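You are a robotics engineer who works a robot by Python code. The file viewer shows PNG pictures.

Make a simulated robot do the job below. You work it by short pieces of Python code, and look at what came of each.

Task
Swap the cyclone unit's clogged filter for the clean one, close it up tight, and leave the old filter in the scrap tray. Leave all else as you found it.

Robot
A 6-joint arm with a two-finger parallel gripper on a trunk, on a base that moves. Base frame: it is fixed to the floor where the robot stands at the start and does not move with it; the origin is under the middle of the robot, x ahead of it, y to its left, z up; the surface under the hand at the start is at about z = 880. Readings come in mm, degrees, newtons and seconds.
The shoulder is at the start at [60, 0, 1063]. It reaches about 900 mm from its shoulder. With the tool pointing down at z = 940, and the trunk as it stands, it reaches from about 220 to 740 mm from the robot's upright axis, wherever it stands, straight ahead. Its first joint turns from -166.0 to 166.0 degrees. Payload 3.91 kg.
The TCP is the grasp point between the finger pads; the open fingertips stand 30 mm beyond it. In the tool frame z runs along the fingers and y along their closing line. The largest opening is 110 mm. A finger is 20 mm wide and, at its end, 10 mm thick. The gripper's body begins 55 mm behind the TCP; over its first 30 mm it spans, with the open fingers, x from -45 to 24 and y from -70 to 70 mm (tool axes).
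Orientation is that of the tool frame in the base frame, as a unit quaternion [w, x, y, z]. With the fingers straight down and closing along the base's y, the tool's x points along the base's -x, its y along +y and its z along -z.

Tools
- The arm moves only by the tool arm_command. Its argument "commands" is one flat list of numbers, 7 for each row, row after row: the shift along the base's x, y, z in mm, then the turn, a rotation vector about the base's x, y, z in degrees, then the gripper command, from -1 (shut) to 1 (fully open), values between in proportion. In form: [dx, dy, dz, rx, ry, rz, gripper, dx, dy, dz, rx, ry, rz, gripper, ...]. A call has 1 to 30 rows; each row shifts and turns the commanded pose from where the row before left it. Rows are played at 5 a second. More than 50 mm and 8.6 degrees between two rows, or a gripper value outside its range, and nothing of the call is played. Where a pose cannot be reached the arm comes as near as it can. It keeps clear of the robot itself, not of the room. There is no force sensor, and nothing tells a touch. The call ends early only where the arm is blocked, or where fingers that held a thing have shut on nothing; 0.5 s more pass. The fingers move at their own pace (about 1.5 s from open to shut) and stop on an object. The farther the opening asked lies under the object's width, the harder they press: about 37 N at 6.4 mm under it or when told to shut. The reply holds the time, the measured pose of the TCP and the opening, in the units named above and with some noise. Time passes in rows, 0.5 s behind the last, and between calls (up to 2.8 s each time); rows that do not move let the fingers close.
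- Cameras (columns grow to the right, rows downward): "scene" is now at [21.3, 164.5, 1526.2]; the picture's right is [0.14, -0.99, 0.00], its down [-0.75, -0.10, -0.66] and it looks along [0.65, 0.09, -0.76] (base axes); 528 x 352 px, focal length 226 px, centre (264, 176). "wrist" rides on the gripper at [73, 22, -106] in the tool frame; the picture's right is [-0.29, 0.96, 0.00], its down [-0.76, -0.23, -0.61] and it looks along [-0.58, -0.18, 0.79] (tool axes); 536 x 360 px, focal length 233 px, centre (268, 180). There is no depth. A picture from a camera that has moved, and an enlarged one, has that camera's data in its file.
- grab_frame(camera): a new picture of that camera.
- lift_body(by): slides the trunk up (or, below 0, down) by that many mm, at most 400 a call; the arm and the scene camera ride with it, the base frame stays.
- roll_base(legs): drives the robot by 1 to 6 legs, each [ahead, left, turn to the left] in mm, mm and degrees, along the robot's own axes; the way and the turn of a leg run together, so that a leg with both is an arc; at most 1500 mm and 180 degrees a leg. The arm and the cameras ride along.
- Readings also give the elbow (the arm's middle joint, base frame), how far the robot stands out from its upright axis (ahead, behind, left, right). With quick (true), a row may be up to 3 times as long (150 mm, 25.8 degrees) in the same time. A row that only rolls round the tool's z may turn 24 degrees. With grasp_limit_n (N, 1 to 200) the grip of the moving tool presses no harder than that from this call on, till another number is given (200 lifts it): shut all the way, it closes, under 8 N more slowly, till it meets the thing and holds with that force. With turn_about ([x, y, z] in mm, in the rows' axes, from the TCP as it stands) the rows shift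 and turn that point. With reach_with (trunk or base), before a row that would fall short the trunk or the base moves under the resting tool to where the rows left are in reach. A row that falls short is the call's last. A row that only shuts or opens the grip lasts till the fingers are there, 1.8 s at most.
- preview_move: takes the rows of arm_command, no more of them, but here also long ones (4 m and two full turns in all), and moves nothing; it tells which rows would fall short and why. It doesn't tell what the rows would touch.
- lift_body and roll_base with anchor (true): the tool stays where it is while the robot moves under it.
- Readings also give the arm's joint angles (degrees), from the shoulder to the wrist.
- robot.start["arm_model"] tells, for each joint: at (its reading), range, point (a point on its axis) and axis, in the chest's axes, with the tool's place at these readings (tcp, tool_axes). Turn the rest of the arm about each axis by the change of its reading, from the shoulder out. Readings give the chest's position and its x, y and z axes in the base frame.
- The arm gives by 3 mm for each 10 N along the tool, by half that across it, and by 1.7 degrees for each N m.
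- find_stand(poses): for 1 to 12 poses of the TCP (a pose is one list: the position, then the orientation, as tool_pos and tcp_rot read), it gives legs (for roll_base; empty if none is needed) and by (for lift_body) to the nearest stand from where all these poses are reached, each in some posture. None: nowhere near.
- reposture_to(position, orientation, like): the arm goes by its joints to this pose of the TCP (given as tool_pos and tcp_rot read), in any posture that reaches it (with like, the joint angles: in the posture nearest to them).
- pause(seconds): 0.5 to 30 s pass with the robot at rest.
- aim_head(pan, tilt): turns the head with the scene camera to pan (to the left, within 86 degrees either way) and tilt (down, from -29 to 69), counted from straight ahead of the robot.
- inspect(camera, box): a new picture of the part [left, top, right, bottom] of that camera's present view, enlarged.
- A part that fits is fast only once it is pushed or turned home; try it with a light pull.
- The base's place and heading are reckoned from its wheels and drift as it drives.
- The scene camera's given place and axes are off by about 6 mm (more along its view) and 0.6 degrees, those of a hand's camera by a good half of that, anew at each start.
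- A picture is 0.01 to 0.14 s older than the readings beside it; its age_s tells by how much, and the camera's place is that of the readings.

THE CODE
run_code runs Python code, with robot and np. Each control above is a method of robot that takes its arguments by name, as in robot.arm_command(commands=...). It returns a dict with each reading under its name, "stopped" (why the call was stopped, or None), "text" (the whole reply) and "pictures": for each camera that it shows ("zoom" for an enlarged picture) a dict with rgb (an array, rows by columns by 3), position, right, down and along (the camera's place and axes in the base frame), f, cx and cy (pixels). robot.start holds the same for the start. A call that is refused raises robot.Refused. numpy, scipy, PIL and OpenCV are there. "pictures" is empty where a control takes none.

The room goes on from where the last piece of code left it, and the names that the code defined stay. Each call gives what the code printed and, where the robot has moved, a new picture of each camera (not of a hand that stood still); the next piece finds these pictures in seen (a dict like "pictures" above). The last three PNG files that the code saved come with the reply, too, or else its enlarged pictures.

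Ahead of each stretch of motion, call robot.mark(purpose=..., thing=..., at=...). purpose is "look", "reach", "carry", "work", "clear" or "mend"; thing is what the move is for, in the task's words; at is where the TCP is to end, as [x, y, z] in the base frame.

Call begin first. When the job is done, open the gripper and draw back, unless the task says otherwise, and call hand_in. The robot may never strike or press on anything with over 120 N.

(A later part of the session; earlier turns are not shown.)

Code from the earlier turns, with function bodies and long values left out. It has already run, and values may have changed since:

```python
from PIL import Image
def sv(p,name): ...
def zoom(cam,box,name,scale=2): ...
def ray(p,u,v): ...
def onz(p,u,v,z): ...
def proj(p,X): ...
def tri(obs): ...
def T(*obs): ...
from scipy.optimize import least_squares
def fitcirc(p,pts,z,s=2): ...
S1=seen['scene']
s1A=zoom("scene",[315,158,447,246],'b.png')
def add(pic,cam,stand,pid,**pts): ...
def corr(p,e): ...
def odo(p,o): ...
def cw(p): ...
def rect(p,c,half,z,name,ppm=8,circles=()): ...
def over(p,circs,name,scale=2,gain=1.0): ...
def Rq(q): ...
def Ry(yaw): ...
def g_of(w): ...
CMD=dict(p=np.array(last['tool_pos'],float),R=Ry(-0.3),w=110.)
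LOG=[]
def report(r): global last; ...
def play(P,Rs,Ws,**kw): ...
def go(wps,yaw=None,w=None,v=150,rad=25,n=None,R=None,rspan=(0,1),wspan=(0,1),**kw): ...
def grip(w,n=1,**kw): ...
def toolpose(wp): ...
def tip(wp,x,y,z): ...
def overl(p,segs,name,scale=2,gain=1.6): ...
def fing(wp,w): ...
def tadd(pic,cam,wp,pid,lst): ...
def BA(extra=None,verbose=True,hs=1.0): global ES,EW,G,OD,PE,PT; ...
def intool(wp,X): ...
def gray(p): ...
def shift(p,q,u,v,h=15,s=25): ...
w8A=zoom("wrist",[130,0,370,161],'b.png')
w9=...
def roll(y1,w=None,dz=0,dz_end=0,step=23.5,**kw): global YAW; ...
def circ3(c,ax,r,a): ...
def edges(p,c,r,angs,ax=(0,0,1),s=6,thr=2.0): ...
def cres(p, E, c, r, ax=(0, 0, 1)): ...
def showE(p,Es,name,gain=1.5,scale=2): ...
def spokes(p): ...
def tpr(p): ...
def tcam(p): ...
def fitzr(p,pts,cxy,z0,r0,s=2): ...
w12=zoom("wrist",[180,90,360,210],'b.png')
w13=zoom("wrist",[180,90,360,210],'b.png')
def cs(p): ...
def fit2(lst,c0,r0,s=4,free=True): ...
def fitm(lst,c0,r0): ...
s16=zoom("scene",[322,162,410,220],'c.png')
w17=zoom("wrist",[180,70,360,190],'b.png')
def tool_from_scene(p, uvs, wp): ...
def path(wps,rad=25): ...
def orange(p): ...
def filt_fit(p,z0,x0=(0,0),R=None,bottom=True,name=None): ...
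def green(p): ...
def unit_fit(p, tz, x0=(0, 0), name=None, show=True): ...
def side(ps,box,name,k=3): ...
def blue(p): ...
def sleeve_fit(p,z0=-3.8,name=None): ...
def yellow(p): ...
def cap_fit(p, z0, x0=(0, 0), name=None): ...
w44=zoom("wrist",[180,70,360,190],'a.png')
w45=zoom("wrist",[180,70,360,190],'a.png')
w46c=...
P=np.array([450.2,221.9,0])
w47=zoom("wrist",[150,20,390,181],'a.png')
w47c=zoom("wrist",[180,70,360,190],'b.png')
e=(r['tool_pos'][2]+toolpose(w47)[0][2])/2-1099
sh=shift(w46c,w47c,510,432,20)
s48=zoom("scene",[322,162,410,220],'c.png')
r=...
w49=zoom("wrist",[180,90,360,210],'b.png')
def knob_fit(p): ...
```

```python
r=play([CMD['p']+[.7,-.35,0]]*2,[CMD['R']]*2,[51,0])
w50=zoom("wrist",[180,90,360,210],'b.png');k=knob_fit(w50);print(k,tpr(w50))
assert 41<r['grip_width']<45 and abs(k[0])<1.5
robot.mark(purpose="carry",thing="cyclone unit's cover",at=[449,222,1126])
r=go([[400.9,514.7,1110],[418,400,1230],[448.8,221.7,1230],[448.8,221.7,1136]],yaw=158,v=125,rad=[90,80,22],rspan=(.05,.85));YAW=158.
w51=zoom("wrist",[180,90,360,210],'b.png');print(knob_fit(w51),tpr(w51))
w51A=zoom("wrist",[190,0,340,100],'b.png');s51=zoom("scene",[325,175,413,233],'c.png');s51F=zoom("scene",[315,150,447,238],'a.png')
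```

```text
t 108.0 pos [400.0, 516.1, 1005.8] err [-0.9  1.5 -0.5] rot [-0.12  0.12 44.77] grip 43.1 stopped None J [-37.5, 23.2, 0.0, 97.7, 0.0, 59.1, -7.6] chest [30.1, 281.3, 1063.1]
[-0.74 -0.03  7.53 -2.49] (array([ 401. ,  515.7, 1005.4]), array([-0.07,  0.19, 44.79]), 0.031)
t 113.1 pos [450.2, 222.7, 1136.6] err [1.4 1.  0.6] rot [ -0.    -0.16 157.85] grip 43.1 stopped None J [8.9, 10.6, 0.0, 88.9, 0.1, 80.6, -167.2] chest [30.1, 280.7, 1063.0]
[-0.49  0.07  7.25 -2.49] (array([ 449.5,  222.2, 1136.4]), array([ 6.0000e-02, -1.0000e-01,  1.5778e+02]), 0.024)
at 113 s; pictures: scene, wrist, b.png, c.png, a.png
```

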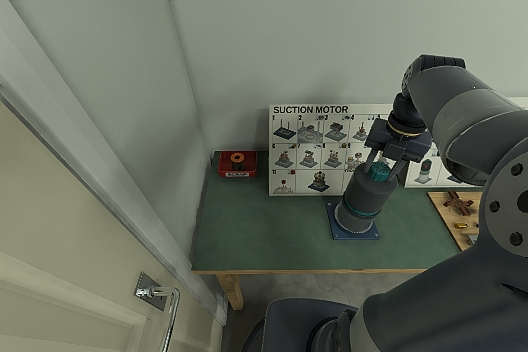

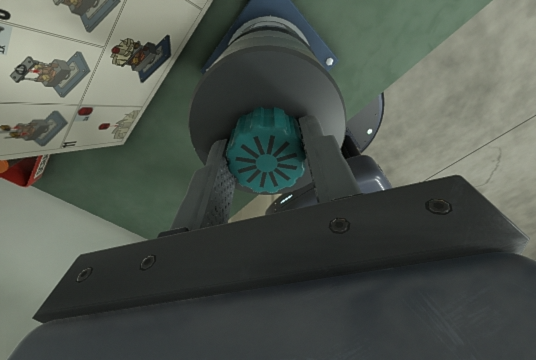

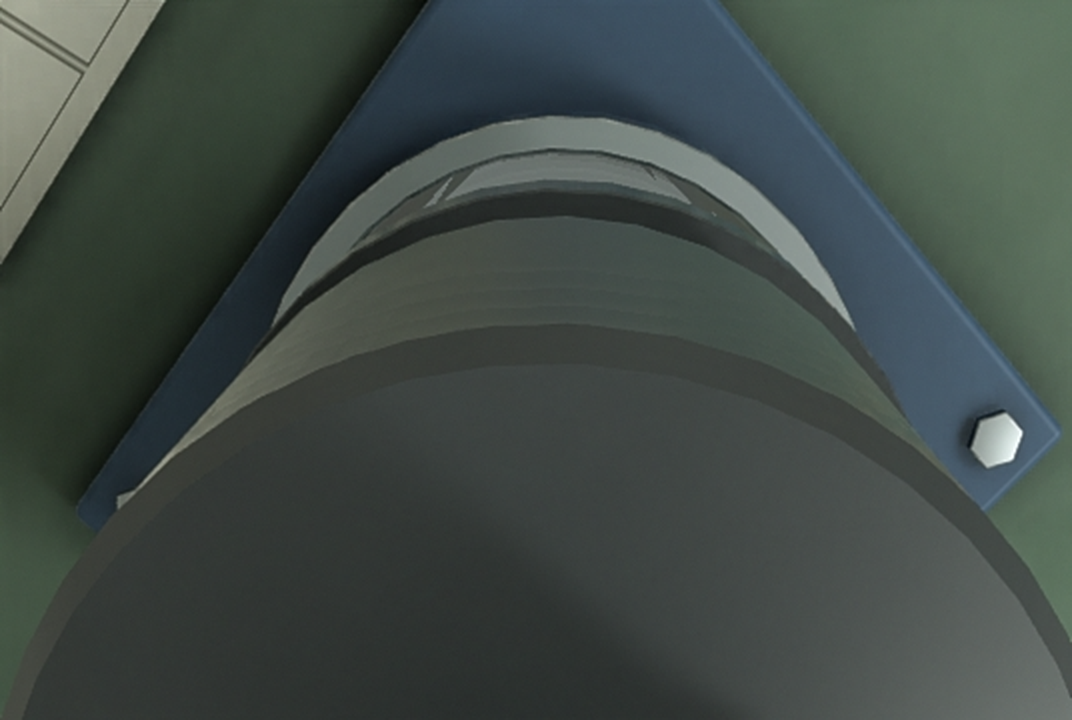

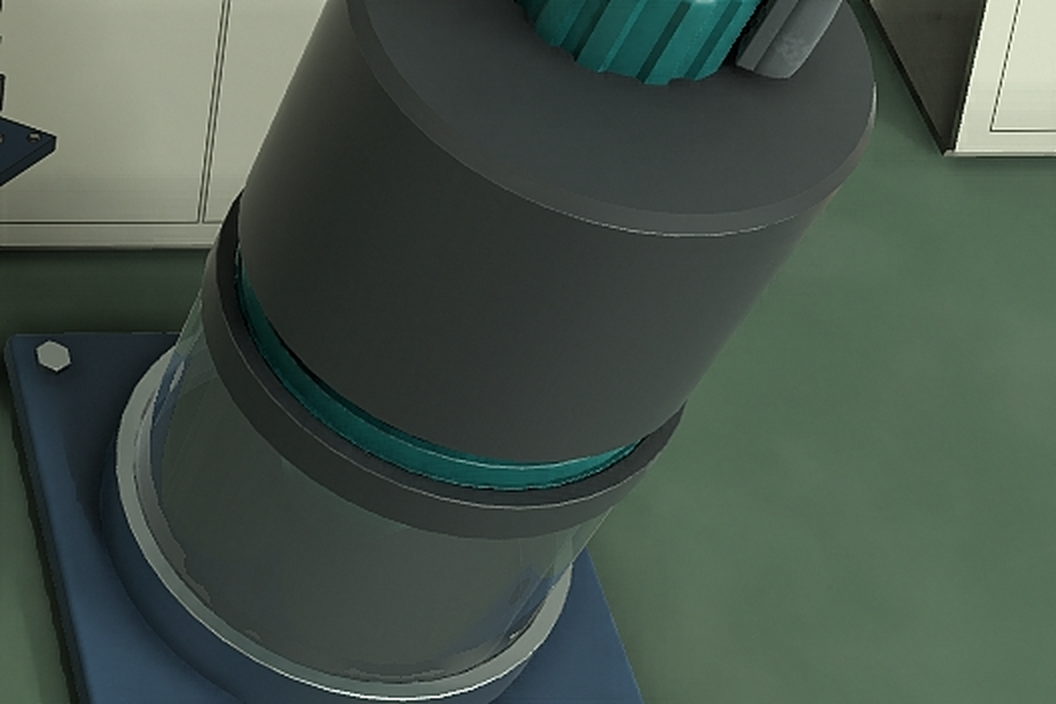

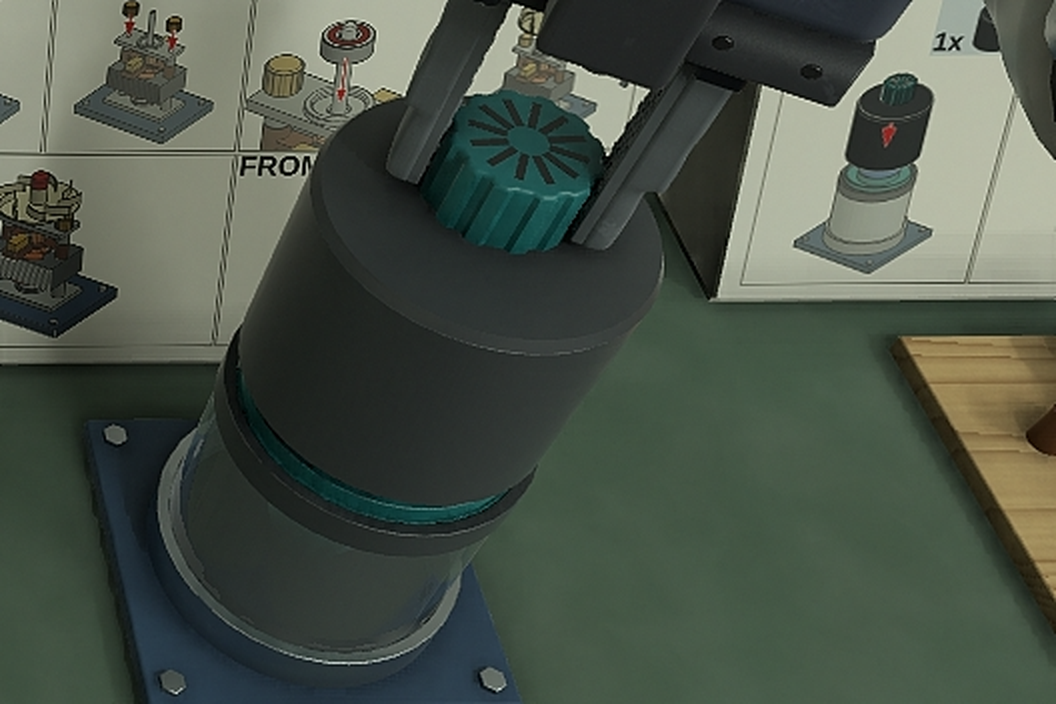

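```python
def cover_align(p,tz,kz,name=None):
    q=tcam(p);out=[];Es=[]
    for z,r,a in ((kz+119.5,52.4,np.r_[-22:58:2]),(tz-908,58.5,np.r_[-30:66:2])):
        x=np.zeros(2)
        for s in (4,2.5):
            E=edges(q,[*x,z],r,a,s=s,thr=2)
            f=least_squares(lambda x:cres(q,E,[*x,z],r),x,loss='soft_l1',f_scale=.4);x=f.x
        out.append((x.round(2),np.median(np.abs(f.fun)).round(2),len(E)));Es.append(E)
    if name:showE(q,Es,name,gain=1.8)
    return out
print('mated',cover_align(w8A,1122.8,7.3,'a.png'));print('now',cover_align(w51A,1136.5,7.3,'b.png'))
print('bolt in tool: mated',onz(tcam(w8A),897/2,282/2,1122.8-891.5).round(1),'now',onz(tcam(w51A),996/2,439/2,1136.5-891.5).round(1))
q=cs(s51F);print('knob',onz(q,(528-2)/2,(141-1)/2,1129.2).round(1),'bolt',2*proj(q,PT['bBL']),PT['knob'])
over(cs(s51),[(448.5,221.8,1009.7,52.4),(448.5,221.8,993.7,54)],'c.png',gain=1.6)
```

```text
mated [(array([-0.49, -0.04]), np.float64(0.12), 40), (array([-1.72, -0.41]), np.float64(0.3), 48)]
now [(array([0.42, 0.53]), np.float64(0.67), 13), (array([0.03, 0.06]), np.float64(0.66), 32)]
bolt in tool: mated [-17.6  79.7 231.3] now [-18.4  80.6 245. ]
knob [ 448.7  222.2 1129.2] bolt [114.04908063 433.04835316] [ 448.45846592  221.80674836 1113.65030409]
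at 113 s; pictures: a.png, b.png, c.png
```

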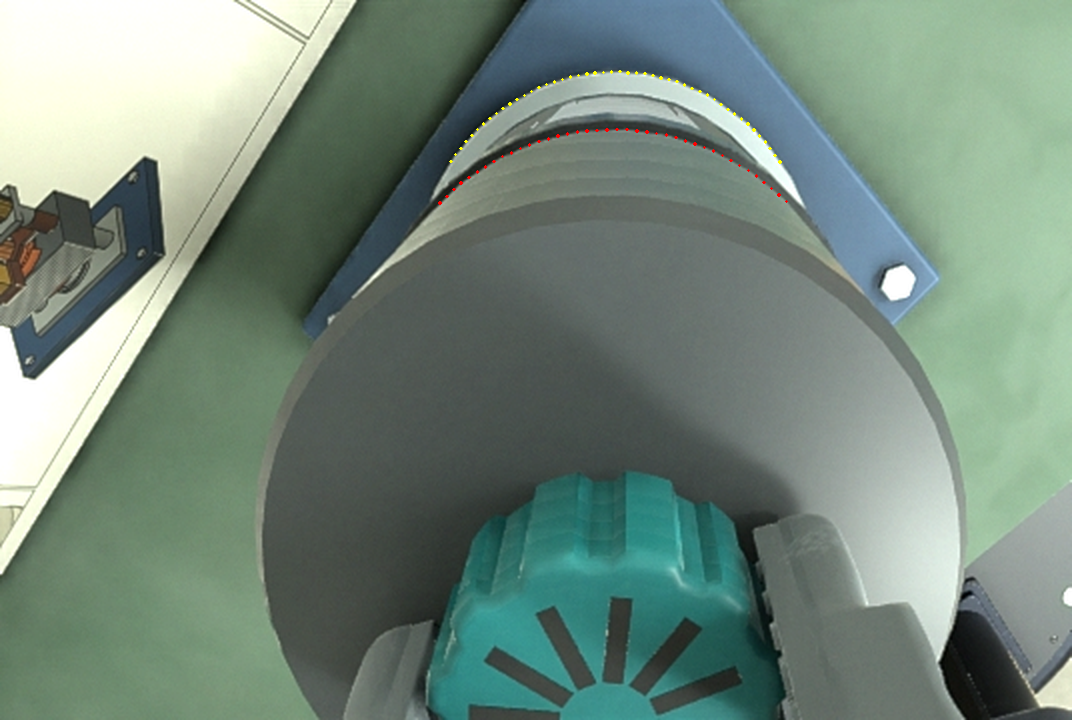

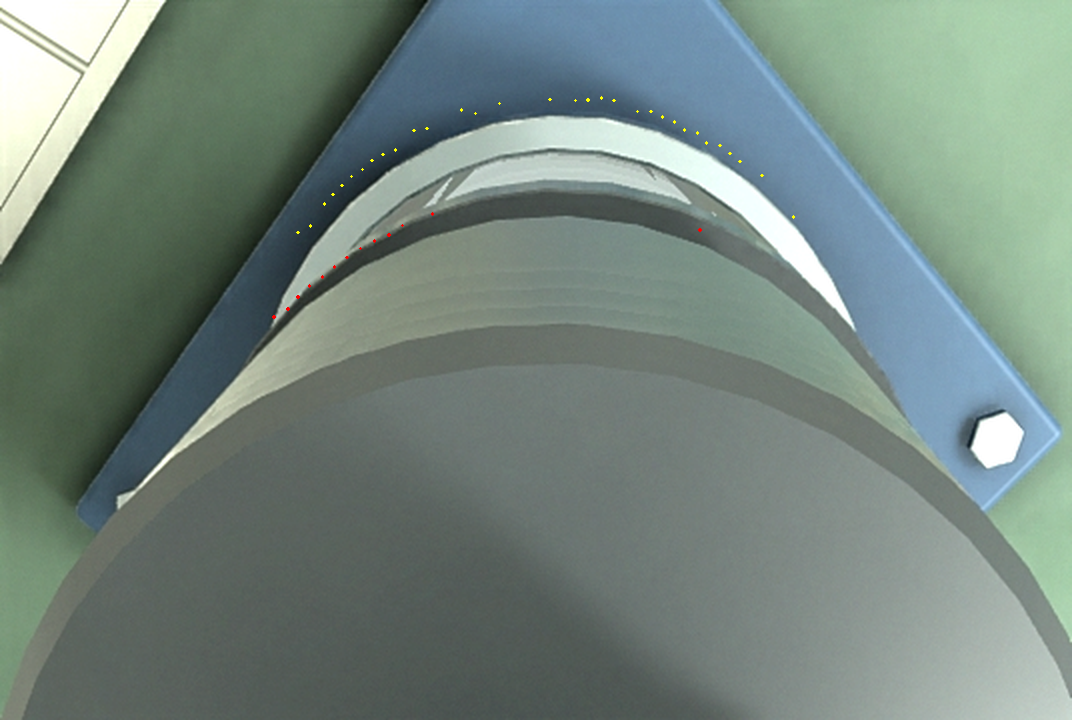

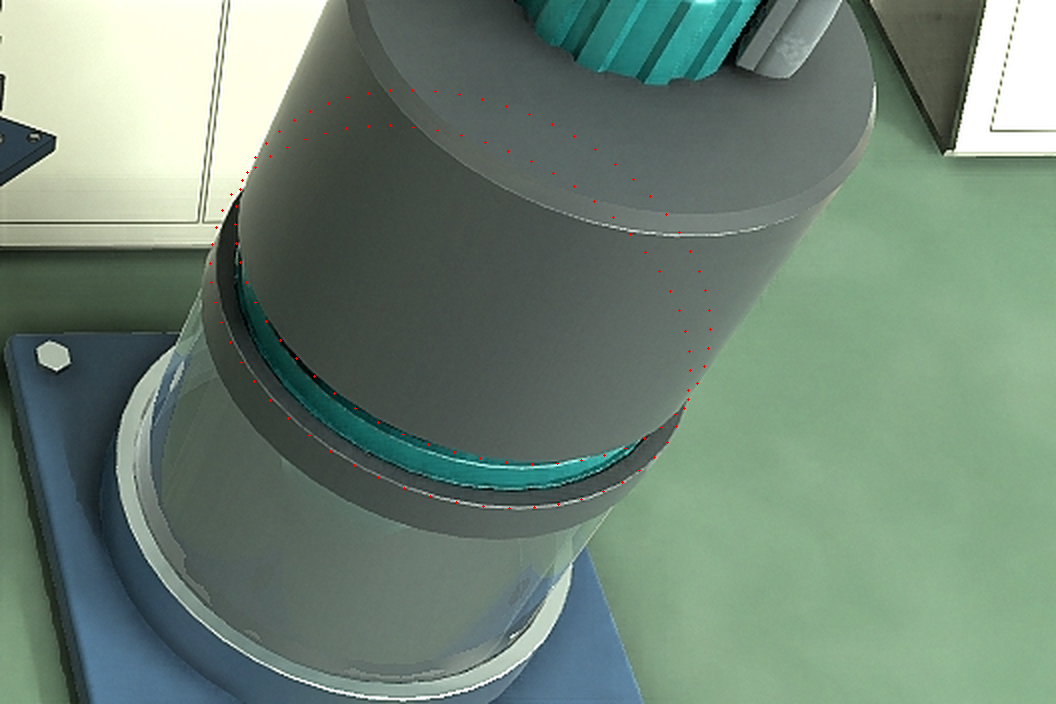

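```python
q=tcam(w51A);Es=[]
for z,rr,a,pts in ((126.8,52.4,np.r_[-22:58:2],[(565,216),(400,252),(300,320),(700,237),(800,293)]),(1136.5-908,58.5,np.r_[-30:66:2],[(560,116),(400,162),(300,273),(700,148),(800,236)])):
    x=least_squares(lambda x:cres(q,np.array(pts)/2,[*x,z],rr),[0,0]).x
    E=edges(q,[*x,z],rr,a,s=3,thr=2);f=least_squares(lambda x:cres(q,E,[*x,z],rr),x,loss='soft_l1',f_scale=.4);print(x.round(2),f.x.round(2),np.median(np.abs(f.fun)).round(2));Es.append(E)
showE(q,Es,'b.png')
```

```text
[-1.53  1.23] [-1.35 -0.11] 0.18
[-2.64  0.44] [-2.6   0.17] 0.36
at 113 s; pictures: b.png
```

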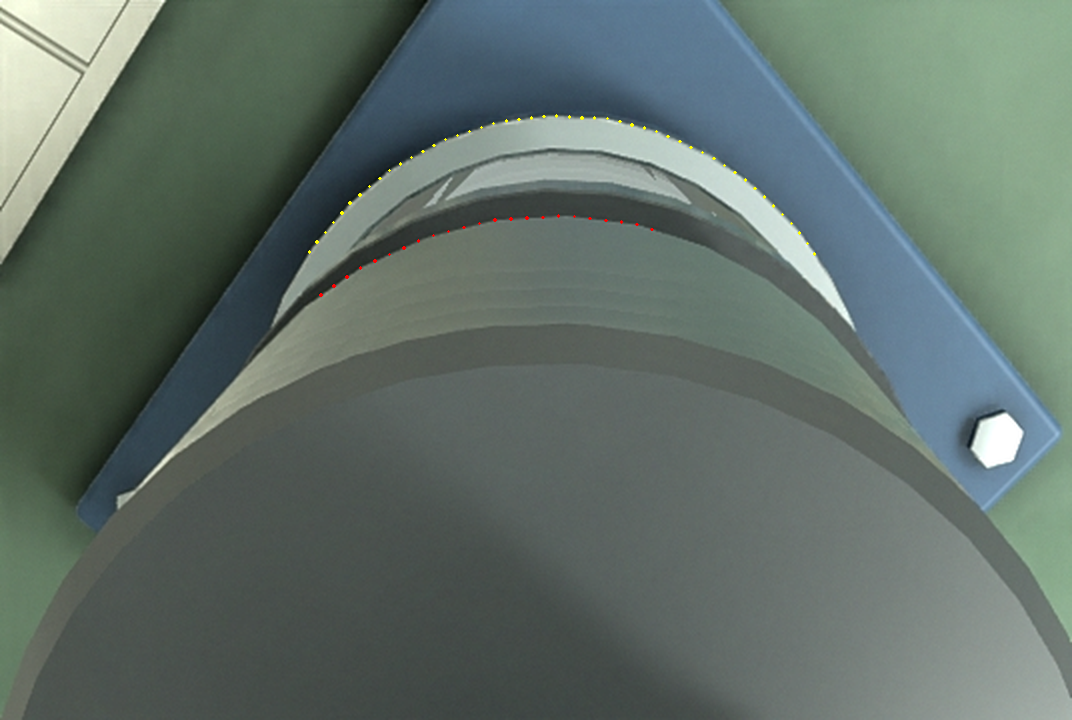

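```python
robot.mark(purpose="work",thing="cyclone unit's cover",at=[449,222,1123])
r=go([448.5,221.5,1122.5],n=4)
w52=zoom("wrist",[180,90,360,210],'b.png');k=knob_fit(w52);print(k,tpr(w52));s52=zoom("scene",[325,175,413,233],'a.png')
def height(s):
    a=shift(s4b,s,660,275,16,20);b=shift(s4b,s,52,355,14,8);c=shift(s4b,s,500,535,10,8);return round((b[1]-a[1])/2.95,2),a,b
print(height(s52))
if r['tool_pos'][2]<1128.3:
    r=roll(115,dz=-.4)
    w53=zoom("wrist",[180,90,360,210],'b.png');print(knob_fit(w53),tpr(w53));s53=zoom("scene",[325,175,413,233],'c.png');print(height(s53))
```

```text
t 114.2 pos [448.3, 220.9, 1125.4] err [-0.2 -0.6  2.9] rot [  0.16  -0.   157.85] grip 43.1 stopped None J [8.9, 10.9, 0.0, 90.3, 0.0, 78.8, -167.1] chest [29.9, 280.7, 1063.2]
[-0.56  0.08  7.41 -2.64] (array([ 449.2,  221.6, 1126.7]), array([-1.0000e-02,  1.6000e-01,  1.5779e+02]), 0.036)
(np.float64(4.78), array([ 11.77, -13.96,   0.93]), array([0.22, 0.15, 0.97]))
t 115.4 pos [448.1, 220.7, 1124.9] err [-0.4 -0.8  2.8] rot [  0.14   0.14 115.  ] grip 43.1 stopped None J [8.9, 10.9, 0.0, 90.4, 0.0, 78.8, -124.4] chest [30.0, 280.6, 1063.0]
[-0.8   0.03  7.78 -2.62] (array([ 448.7,  221.5, 1125.6]), array([9.0000e-02, 1.4000e-01, 1.1492e+02]), 0.047)
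(np.float64(4.7), array([ 25.29, -13.9 ,   0.8 ]), array([ 0.25, -0.03,  0.99]))
at 115 s; pictures: scene, wrist, a.png, b.png, c.png
```

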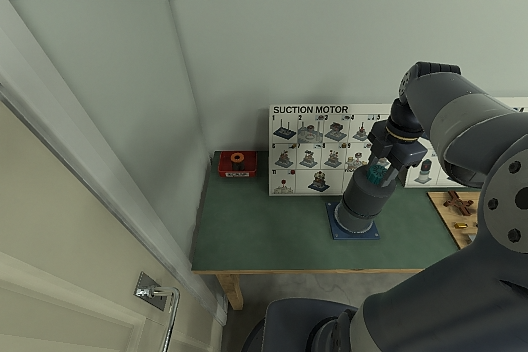

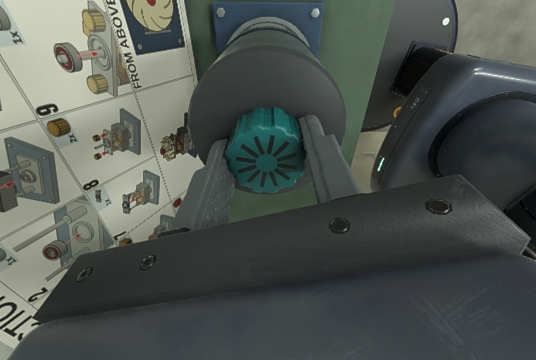

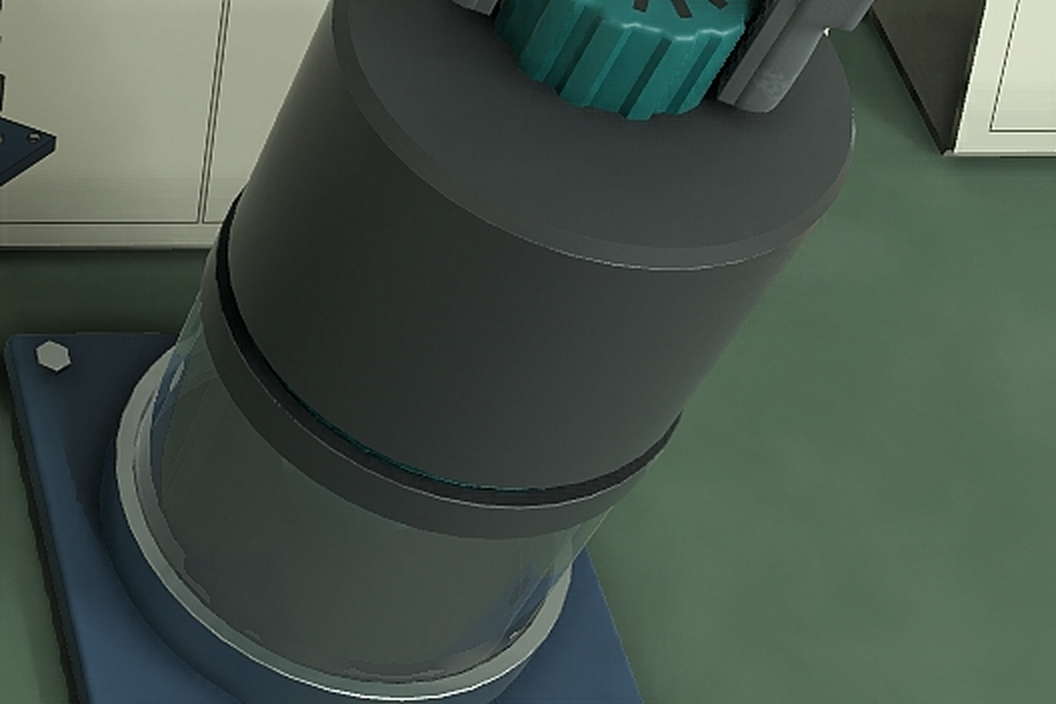

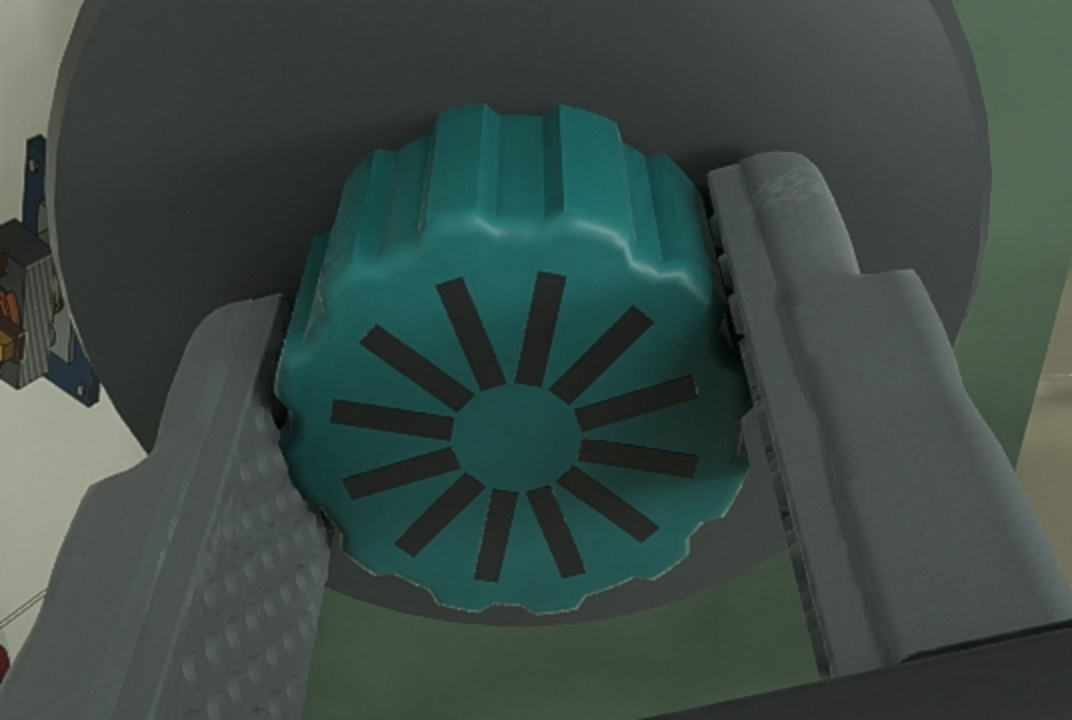

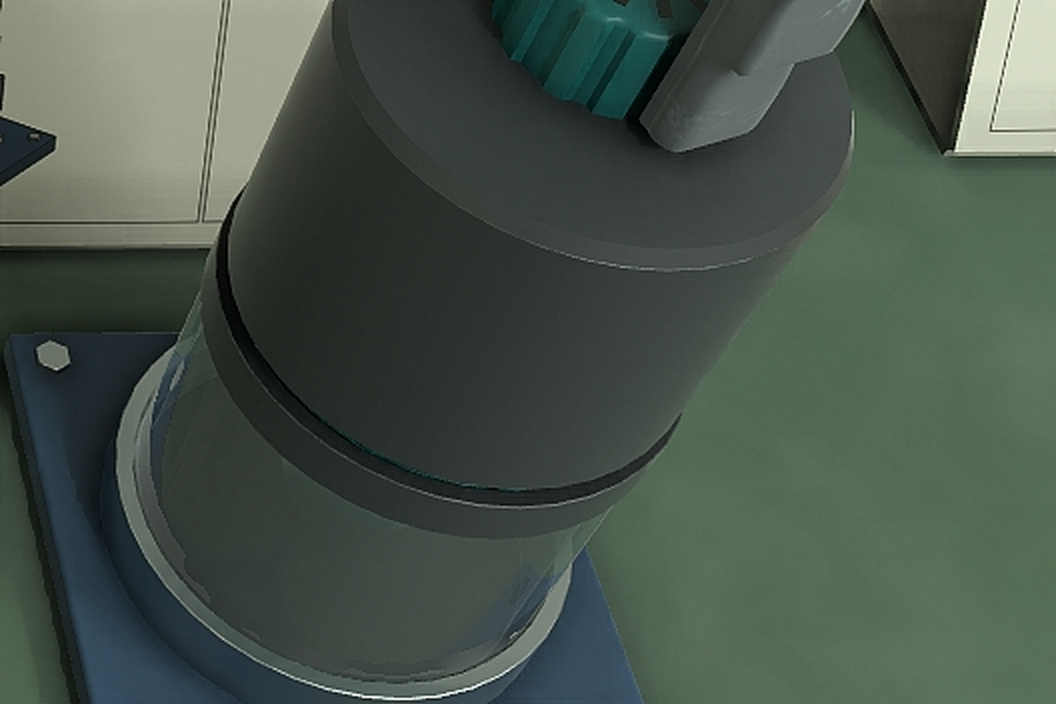

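```python
for yaw in (0,-176):
    r=roll(yaw,dz=(yaw-YAW)/90*.35,dz_end=(yaw-YAW)/90*.35)
    w54=zoom("wrist",[180,90,360,210],'b.png');k=knob_fit(w54);print(yaw,k,tpr(w54));s54=zoom("scene",[325,175,413,233],'c.png');h=height(s54);print(h)
    if r['stopped'] or (k is not None and abs(k[3]+2.6)>2) or h[0]>4.3:break
```

```text
t 117.2 pos [447.9, 222.0, 1125.4] err [-0.6  0.5  4.2] rot [0.11 0.   0.34] grip 43.1 stopped None J [8.9, 10.8, 0.0, 90.7, 0.1, 78.4, -9.6] chest [29.7, 280.7, 1063.0]
0 [-0.62  0.03  7.46 -2.64] (array([ 449.2,  221.5, 1124.5]), array([ 0.11, -0.01,  0.21]), 0.038)
(np.float64(3.34), array([ 7.92, -9.98,  0.97]), array([ 0.13, -0.14,  0.98]))
t 119.4 pos [449.7, 221.6, 1122.8] err [1.2 0.1 3. ] rot [   0.18   -0.18 -176.22] grip 43.1 stopped None J [8.8, 11.0, 0.0, 90.9, -0.1, 78.2, 166.9] chest [30.2, 280.6, 1063.0]
-176 [-0.54  0.08  7.39 -2.65] (array([ 448.6,  220.9, 1122. ]), array([ 5.0000e-02, -1.7000e-01, -1.7612e+02]), 0.028)
(np.float64(1.36), array([20.88, -3.8 ,  0.78]), array([0.07, 0.22, 0.98]))
at 119 s; pictures: scene, wrist, b.png, c.png
```

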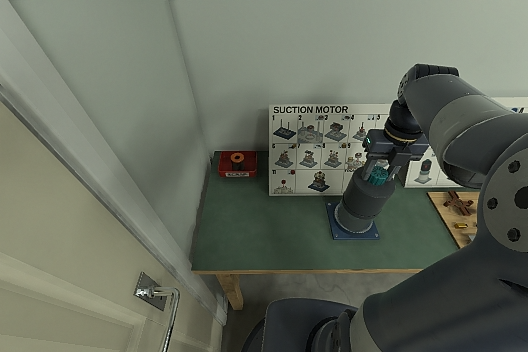

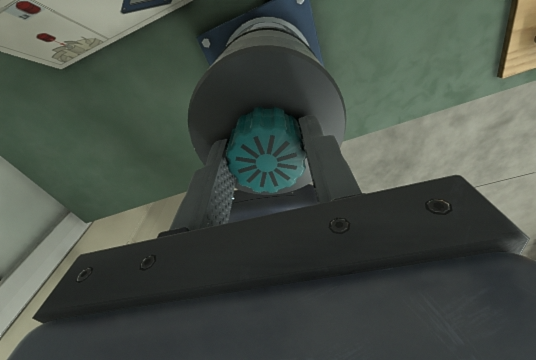

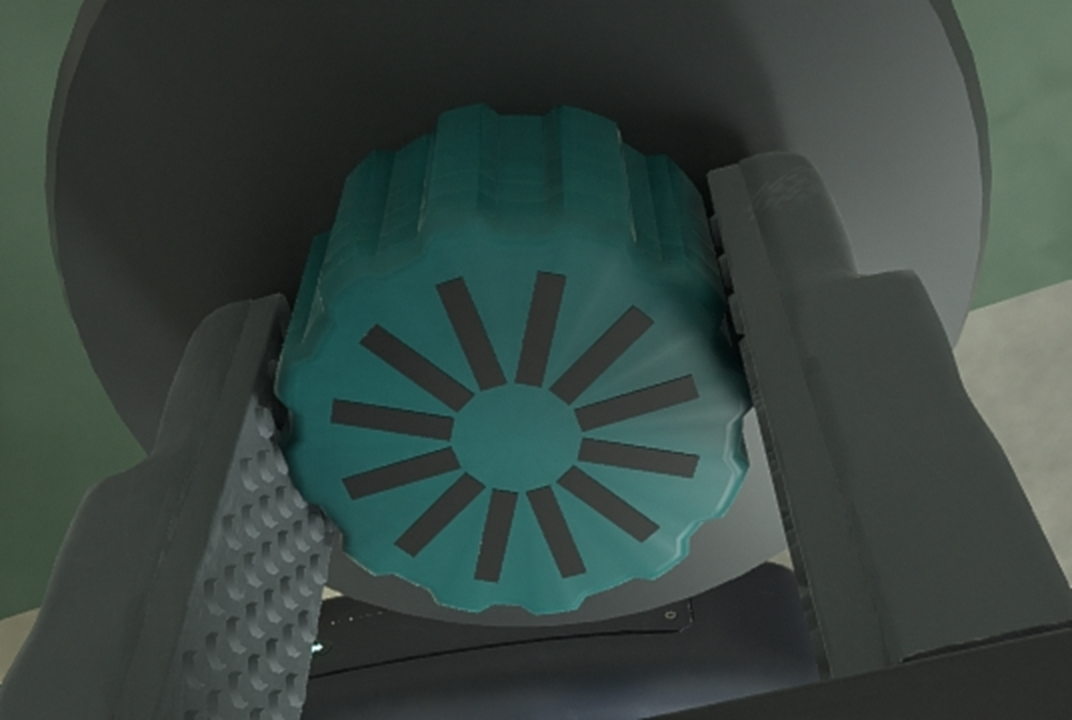

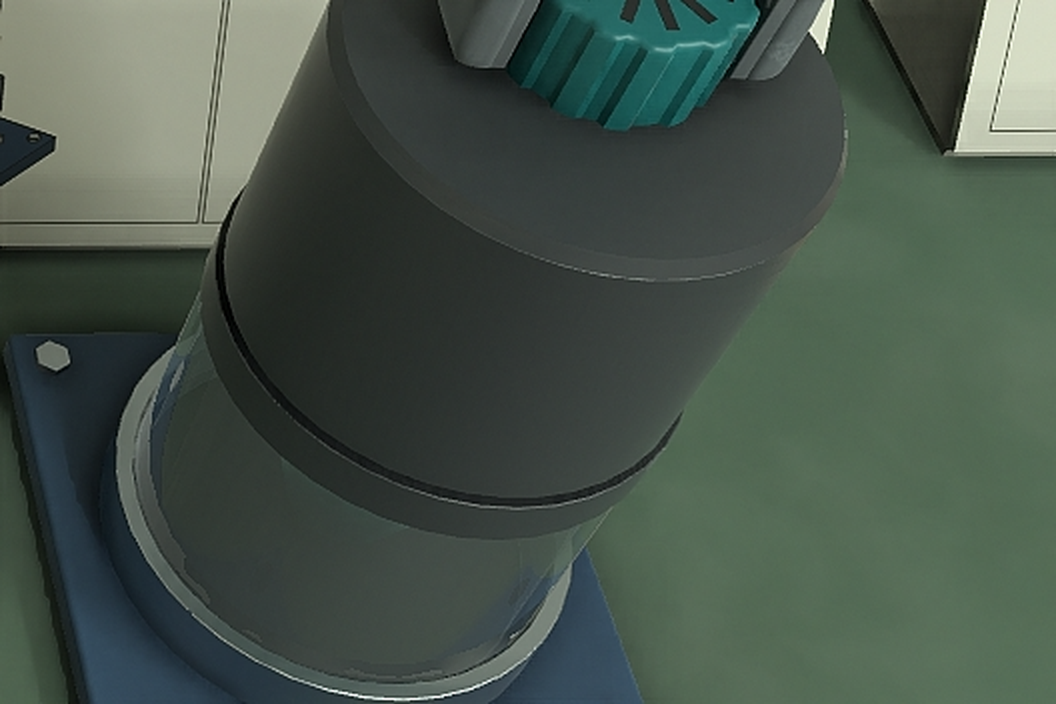

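```python
robot.mark(purpose="reach",thing="cyclone unit's cover",at=[449,222,1122])
P=np.array([448.5,221.6,1121.8])
r=play([P]*2,[CMD['R']]*2,[0,57])
r=roll(20)
r=grip(0)
w55=zoom("wrist",[180,90,360,210],'b.png');k0=knob_fit(w55);print(k0,tpr(w55))
robot.mark(purpose="work",thing="cyclone unit's cover",at=[449,222,1121])
r=roll(-88,dz=-.8,dz_end=-.8)
w56=zoom("wrist",[180,90,360,210],'b.png');print(knob_fit(w56),tpr(w56));s56=zoom("scene",[325,175,413,233],'c.png');print(height(s56))
```

```text
t 120.1 pos [449.5, 221.4, 1123.1] err [ 1.  -0.2  1.3] rot [   0.     -0.18 -176.22] grip 57.2 stopped None J [8.9, 11.0, 0.0, 90.8, -0.1, 78.2, 166.9] chest [30.0, 280.7, 1063.0]
t 122.5 pos [449.3, 222.1, 1122.5] err [0.8 0.5 0.7] rot [ 0.    0.   20.15] grip 57.2 stopped None J [8.8, 10.9, 0.0, 91.0, 0.0, 78.0, -29.5] chest [30.1, 280.7, 1063.0]
t 123.6 pos [449.5, 223.0, 1122.0] err [1.  1.4 0.2] rot [-0.23  0.   20.15] grip 43.6 stopped None J [8.8, 10.9, 0.0, 91.0, -0.1, 77.9, -29.3] chest [30.4, 280.6, 1063.0]
[ 0.18 -0.08  6.98 13.74] (array([ 449.7,  221.5, 1121. ]), array([-0.14,  0.05, 20.15]), 0.025)
t 125.2 pos [448.6, 221.1, 1120.7] err [ 0.1 -0.5  0.5] rot [ -0.13   0.25 -87.49] grip 43.6 stopped None J [8.9, 11.2, 0.0, 91.0, 0.0, 78.0, 78.2] chest [29.8, 280.5, 1063.1]
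[ 0.19 -0.11  6.99 13.73] (array([ 449.2,  221.7, 1120.9]), array([ 5.000e-02,  2.000e-01, -8.754e+01]), 0.034)
(np.float64(-0.0), array([-1.06, -0.08,  0.86]), array([-0.07, -0.09,  0.99]))
at 125 s; pictures: scene, wrist, b.png, c.png
```

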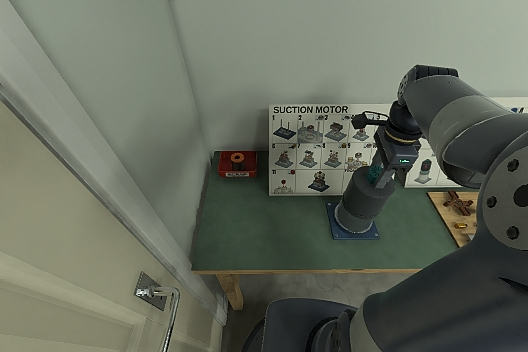

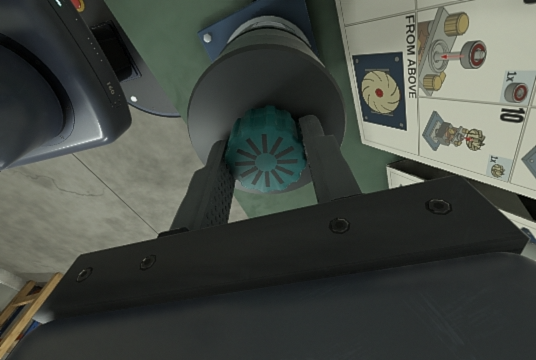

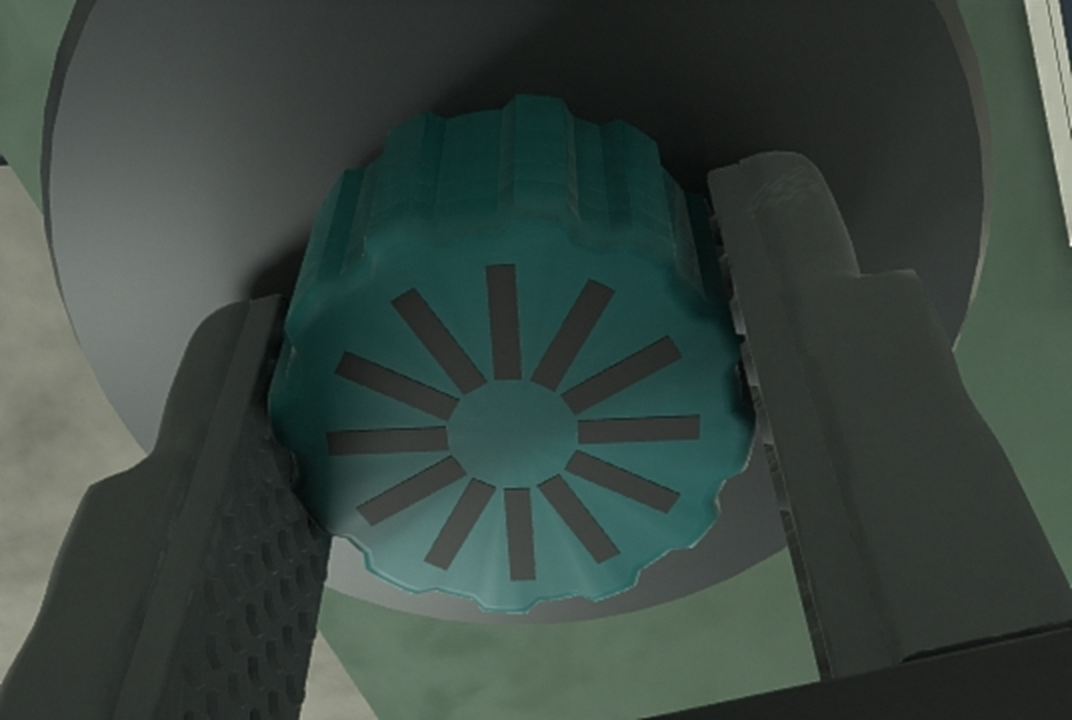

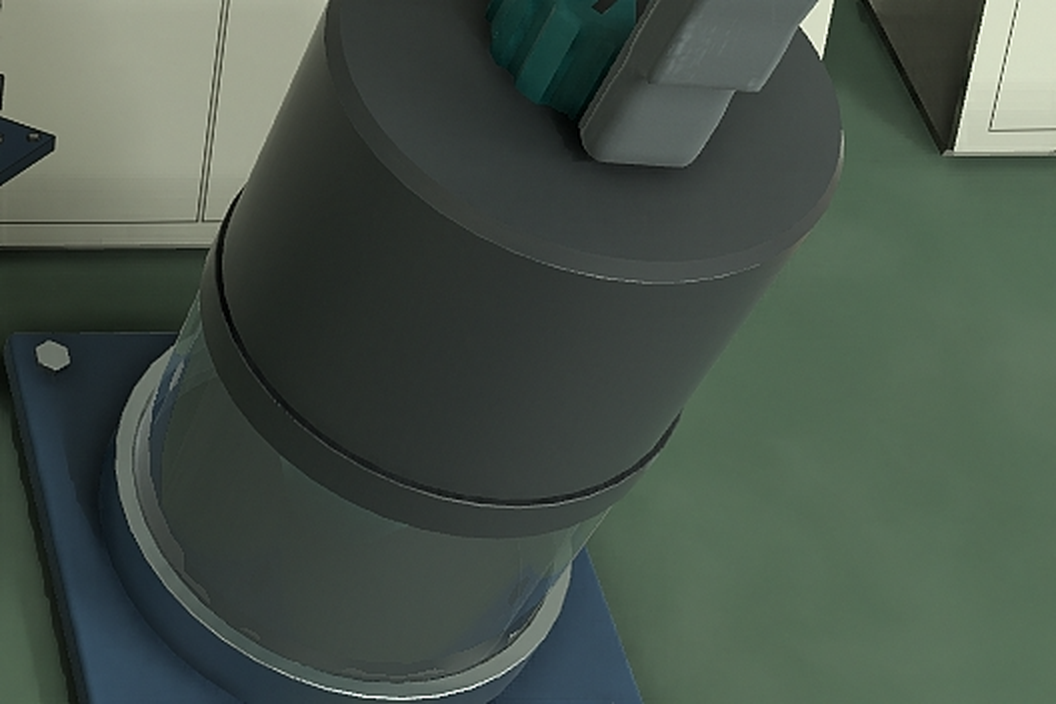

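```python
for i in range(9):
    YAW-=6
    r=play([CMD['p']],[Ry(YAW)],[0])
    w57=zoom("wrist",[180,90,360,210],'b.png');k=knob_fit(w57);sl=shift(w56,w57,500,267,12)
    lag=(LOG[-1][2][2]+tpr(w57)[1][2])/2-YAW
    print(YAW,'lag',round(lag,2),k,sl)
    if r['stopped'] or lag>1.6 or abs(sl[0])>2.5:break
s57=zoom("scene",[325,175,413,233],'c.png');print(height(s57))
```

```text
t 125.7 pos [448.5, 221.1, 1120.6] err [ 0.  -0.5  0.4] rot [ -0.26   0.26 -93.4 ] grip 43.6 stopped None J [8.9, 11.2, 0.0, 91.0, 0.0, 78.0, 84.1] chest [29.9, 280.5, 1063.0]
-94 lag 0.54 [ 0.2  -0.09  6.96 13.73] [-0.03  0.05  0.99]
t 126.2 pos [448.5, 221.3, 1120.6] err [ 0.  -0.3  0.4] rot [ -0.13   0.13 -97.87] grip 43.6 stopped None J [8.9, 11.2, 0.0, 91.0, 0.0, 78.0, 88.5] chest [29.9, 280.5, 1063.0]
-100 lag 2.18 [-0.02 -0.07  6.99 12.84] [-2.05  2.14  0.98]
(np.float64(-0.02), array([1.31, 0.03, 0.93]), array([ 0.07, -0.04,  1.  ]))
at 126 s; pictures: scene, wrist, b.png, c.png
```

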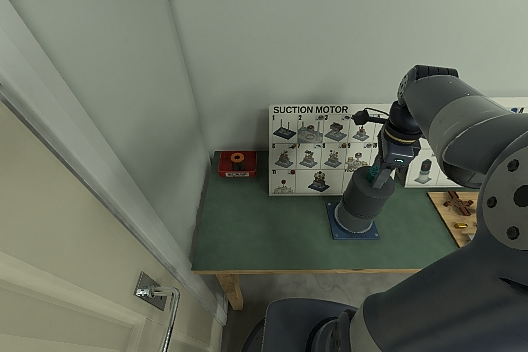

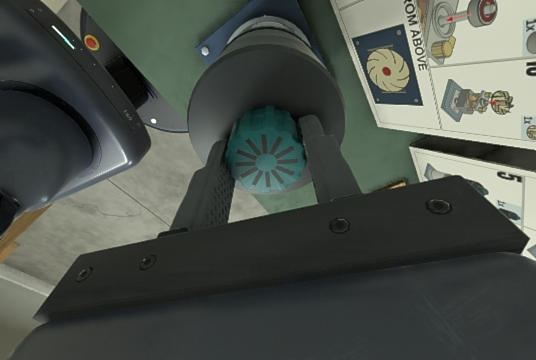

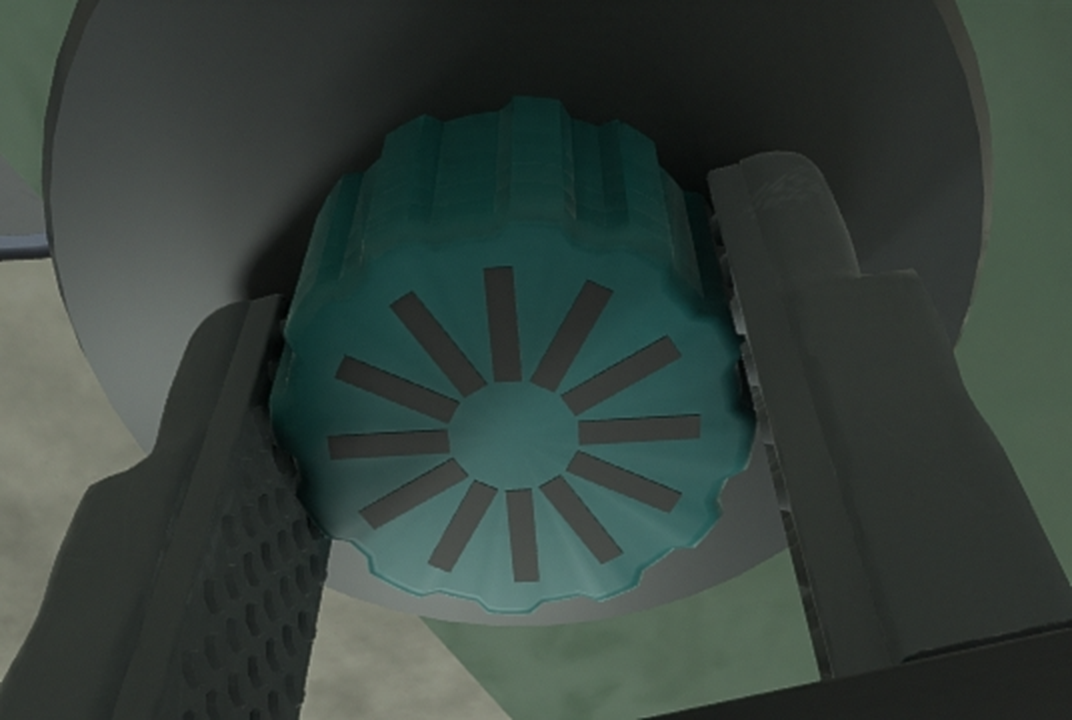

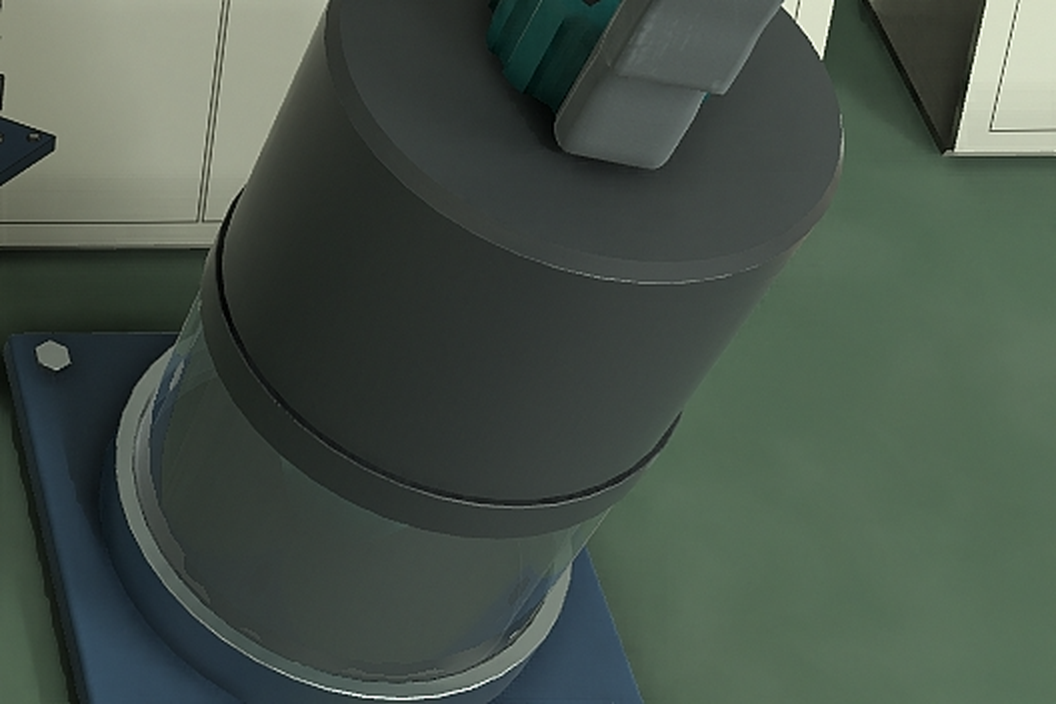

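```python
P=CMD['p'].copy();YAW=-98.4
r=play([P,P+[0,0,2],P+[0,0,4]],[Ry(YAW)]*3,[0]*3)
w58=zoom("wrist",[180,90,360,210],'b.png');print(knob_fit(w58),tpr(w58));s58=zoom("scene",[325,175,413,233],'c.png');print(height(s58))
```

```text
t 127.0 pos [448.5, 221.4, 1120.6] err [ 0.  -0.2 -3.6] rot [ -0.13   0.13 -97.87] grip 43.6 stopped None J [8.9, 11.1, 0.0, 91.1, 0.0, 78.0, 88.6] chest [30.9, 280.9, 1062.8]
[ 0.02 -0.06  6.88 12.74] (array([ 448.2,  221.4, 1120.3]), array([ -0.1 ,   0.14, -97.78]), 0.042)
(np.float64(0.0), array([2.5 , 0.08, 0.89]), array([-0.09,  0.08,  0.99]))
at 127 s; pictures: scene, wrist, b.png, c.png
```

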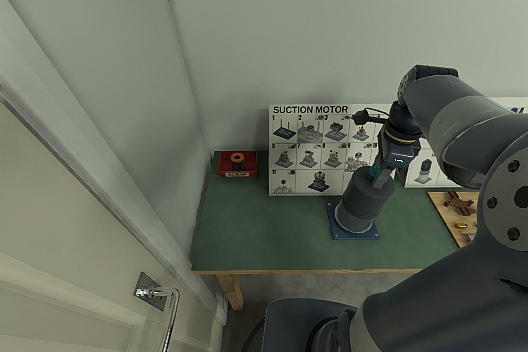

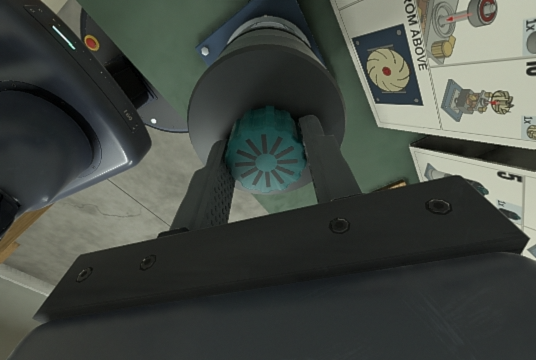

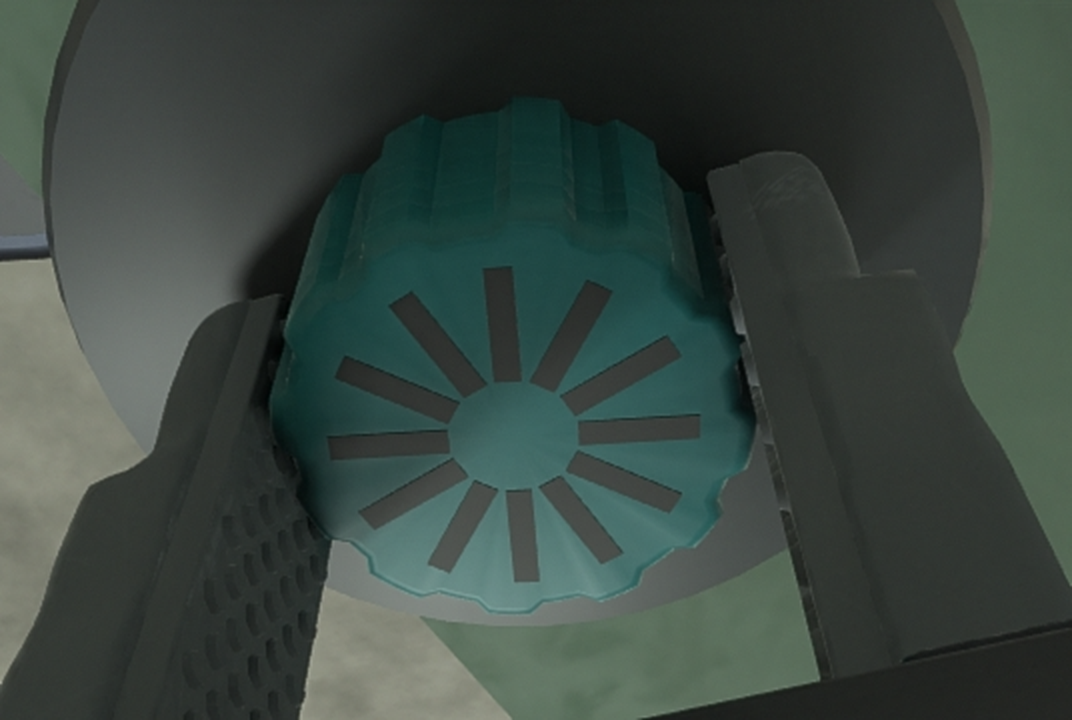

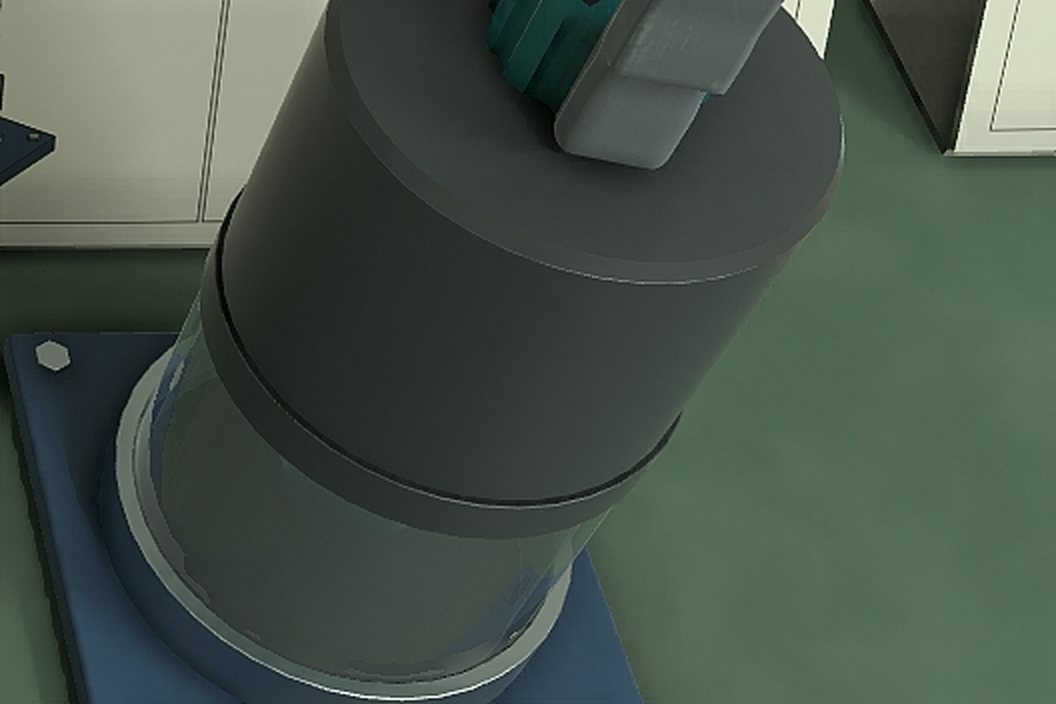

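```python
robot.mark(purpose="clear",thing="cyclone unit's cover",at=[405,185,1255])
r=grip(66)
r=go([[448.5,221.6,1200],[405,185,1255]],w=110,v=130,rad=35,wspan=(0,.6))
sE=zoom("scene",[315,158,447,246],'a.png');zoom("scene",[195,135,283,193],'b.png')
SE=robot.grab_frame(camera="scene")['pictures']['scene']
I=Image.new('RGB',(528,704));I.paste(Image.fromarray(S1['rgb']),(0,0));I.paste(Image.fromarray(SE['rgb']),(0,352));I.resize((1056,1408),Image.LANCZOS).save('c.png')
print('rim',shift(s1A,sE,520,316,12,8),'bolt',shift(s1A,sE,114,369,10,8))
```

```text
t 127.8 pos [448.6, 223.0, 1124.6] err [0.1 1.4 0.4] rot [  0.     0.   -98.28] grip 66.2 stopped None J [8.8, 10.9, 0.0, 90.5, 0.0, 78.7, 89.1] chest [30.7, 281.3, 1063.1]
t 129.5 pos [404.4, 185.9, 1255.6] err [-0.6  0.9  0.6] rot [  0.    -0.13 -98.28] grip 109.6 stopped None J [16.3, 3.5, 0.0, 75.7, 0.0, 100.8, 81.7] chest [30.5, 281.3, 1063.0]
rim [1.72 0.14 0.88] bolt [1.02 0.19 0.92]
at 130 s; pictures: scene, wrist, a.png, b.png, c.png
```

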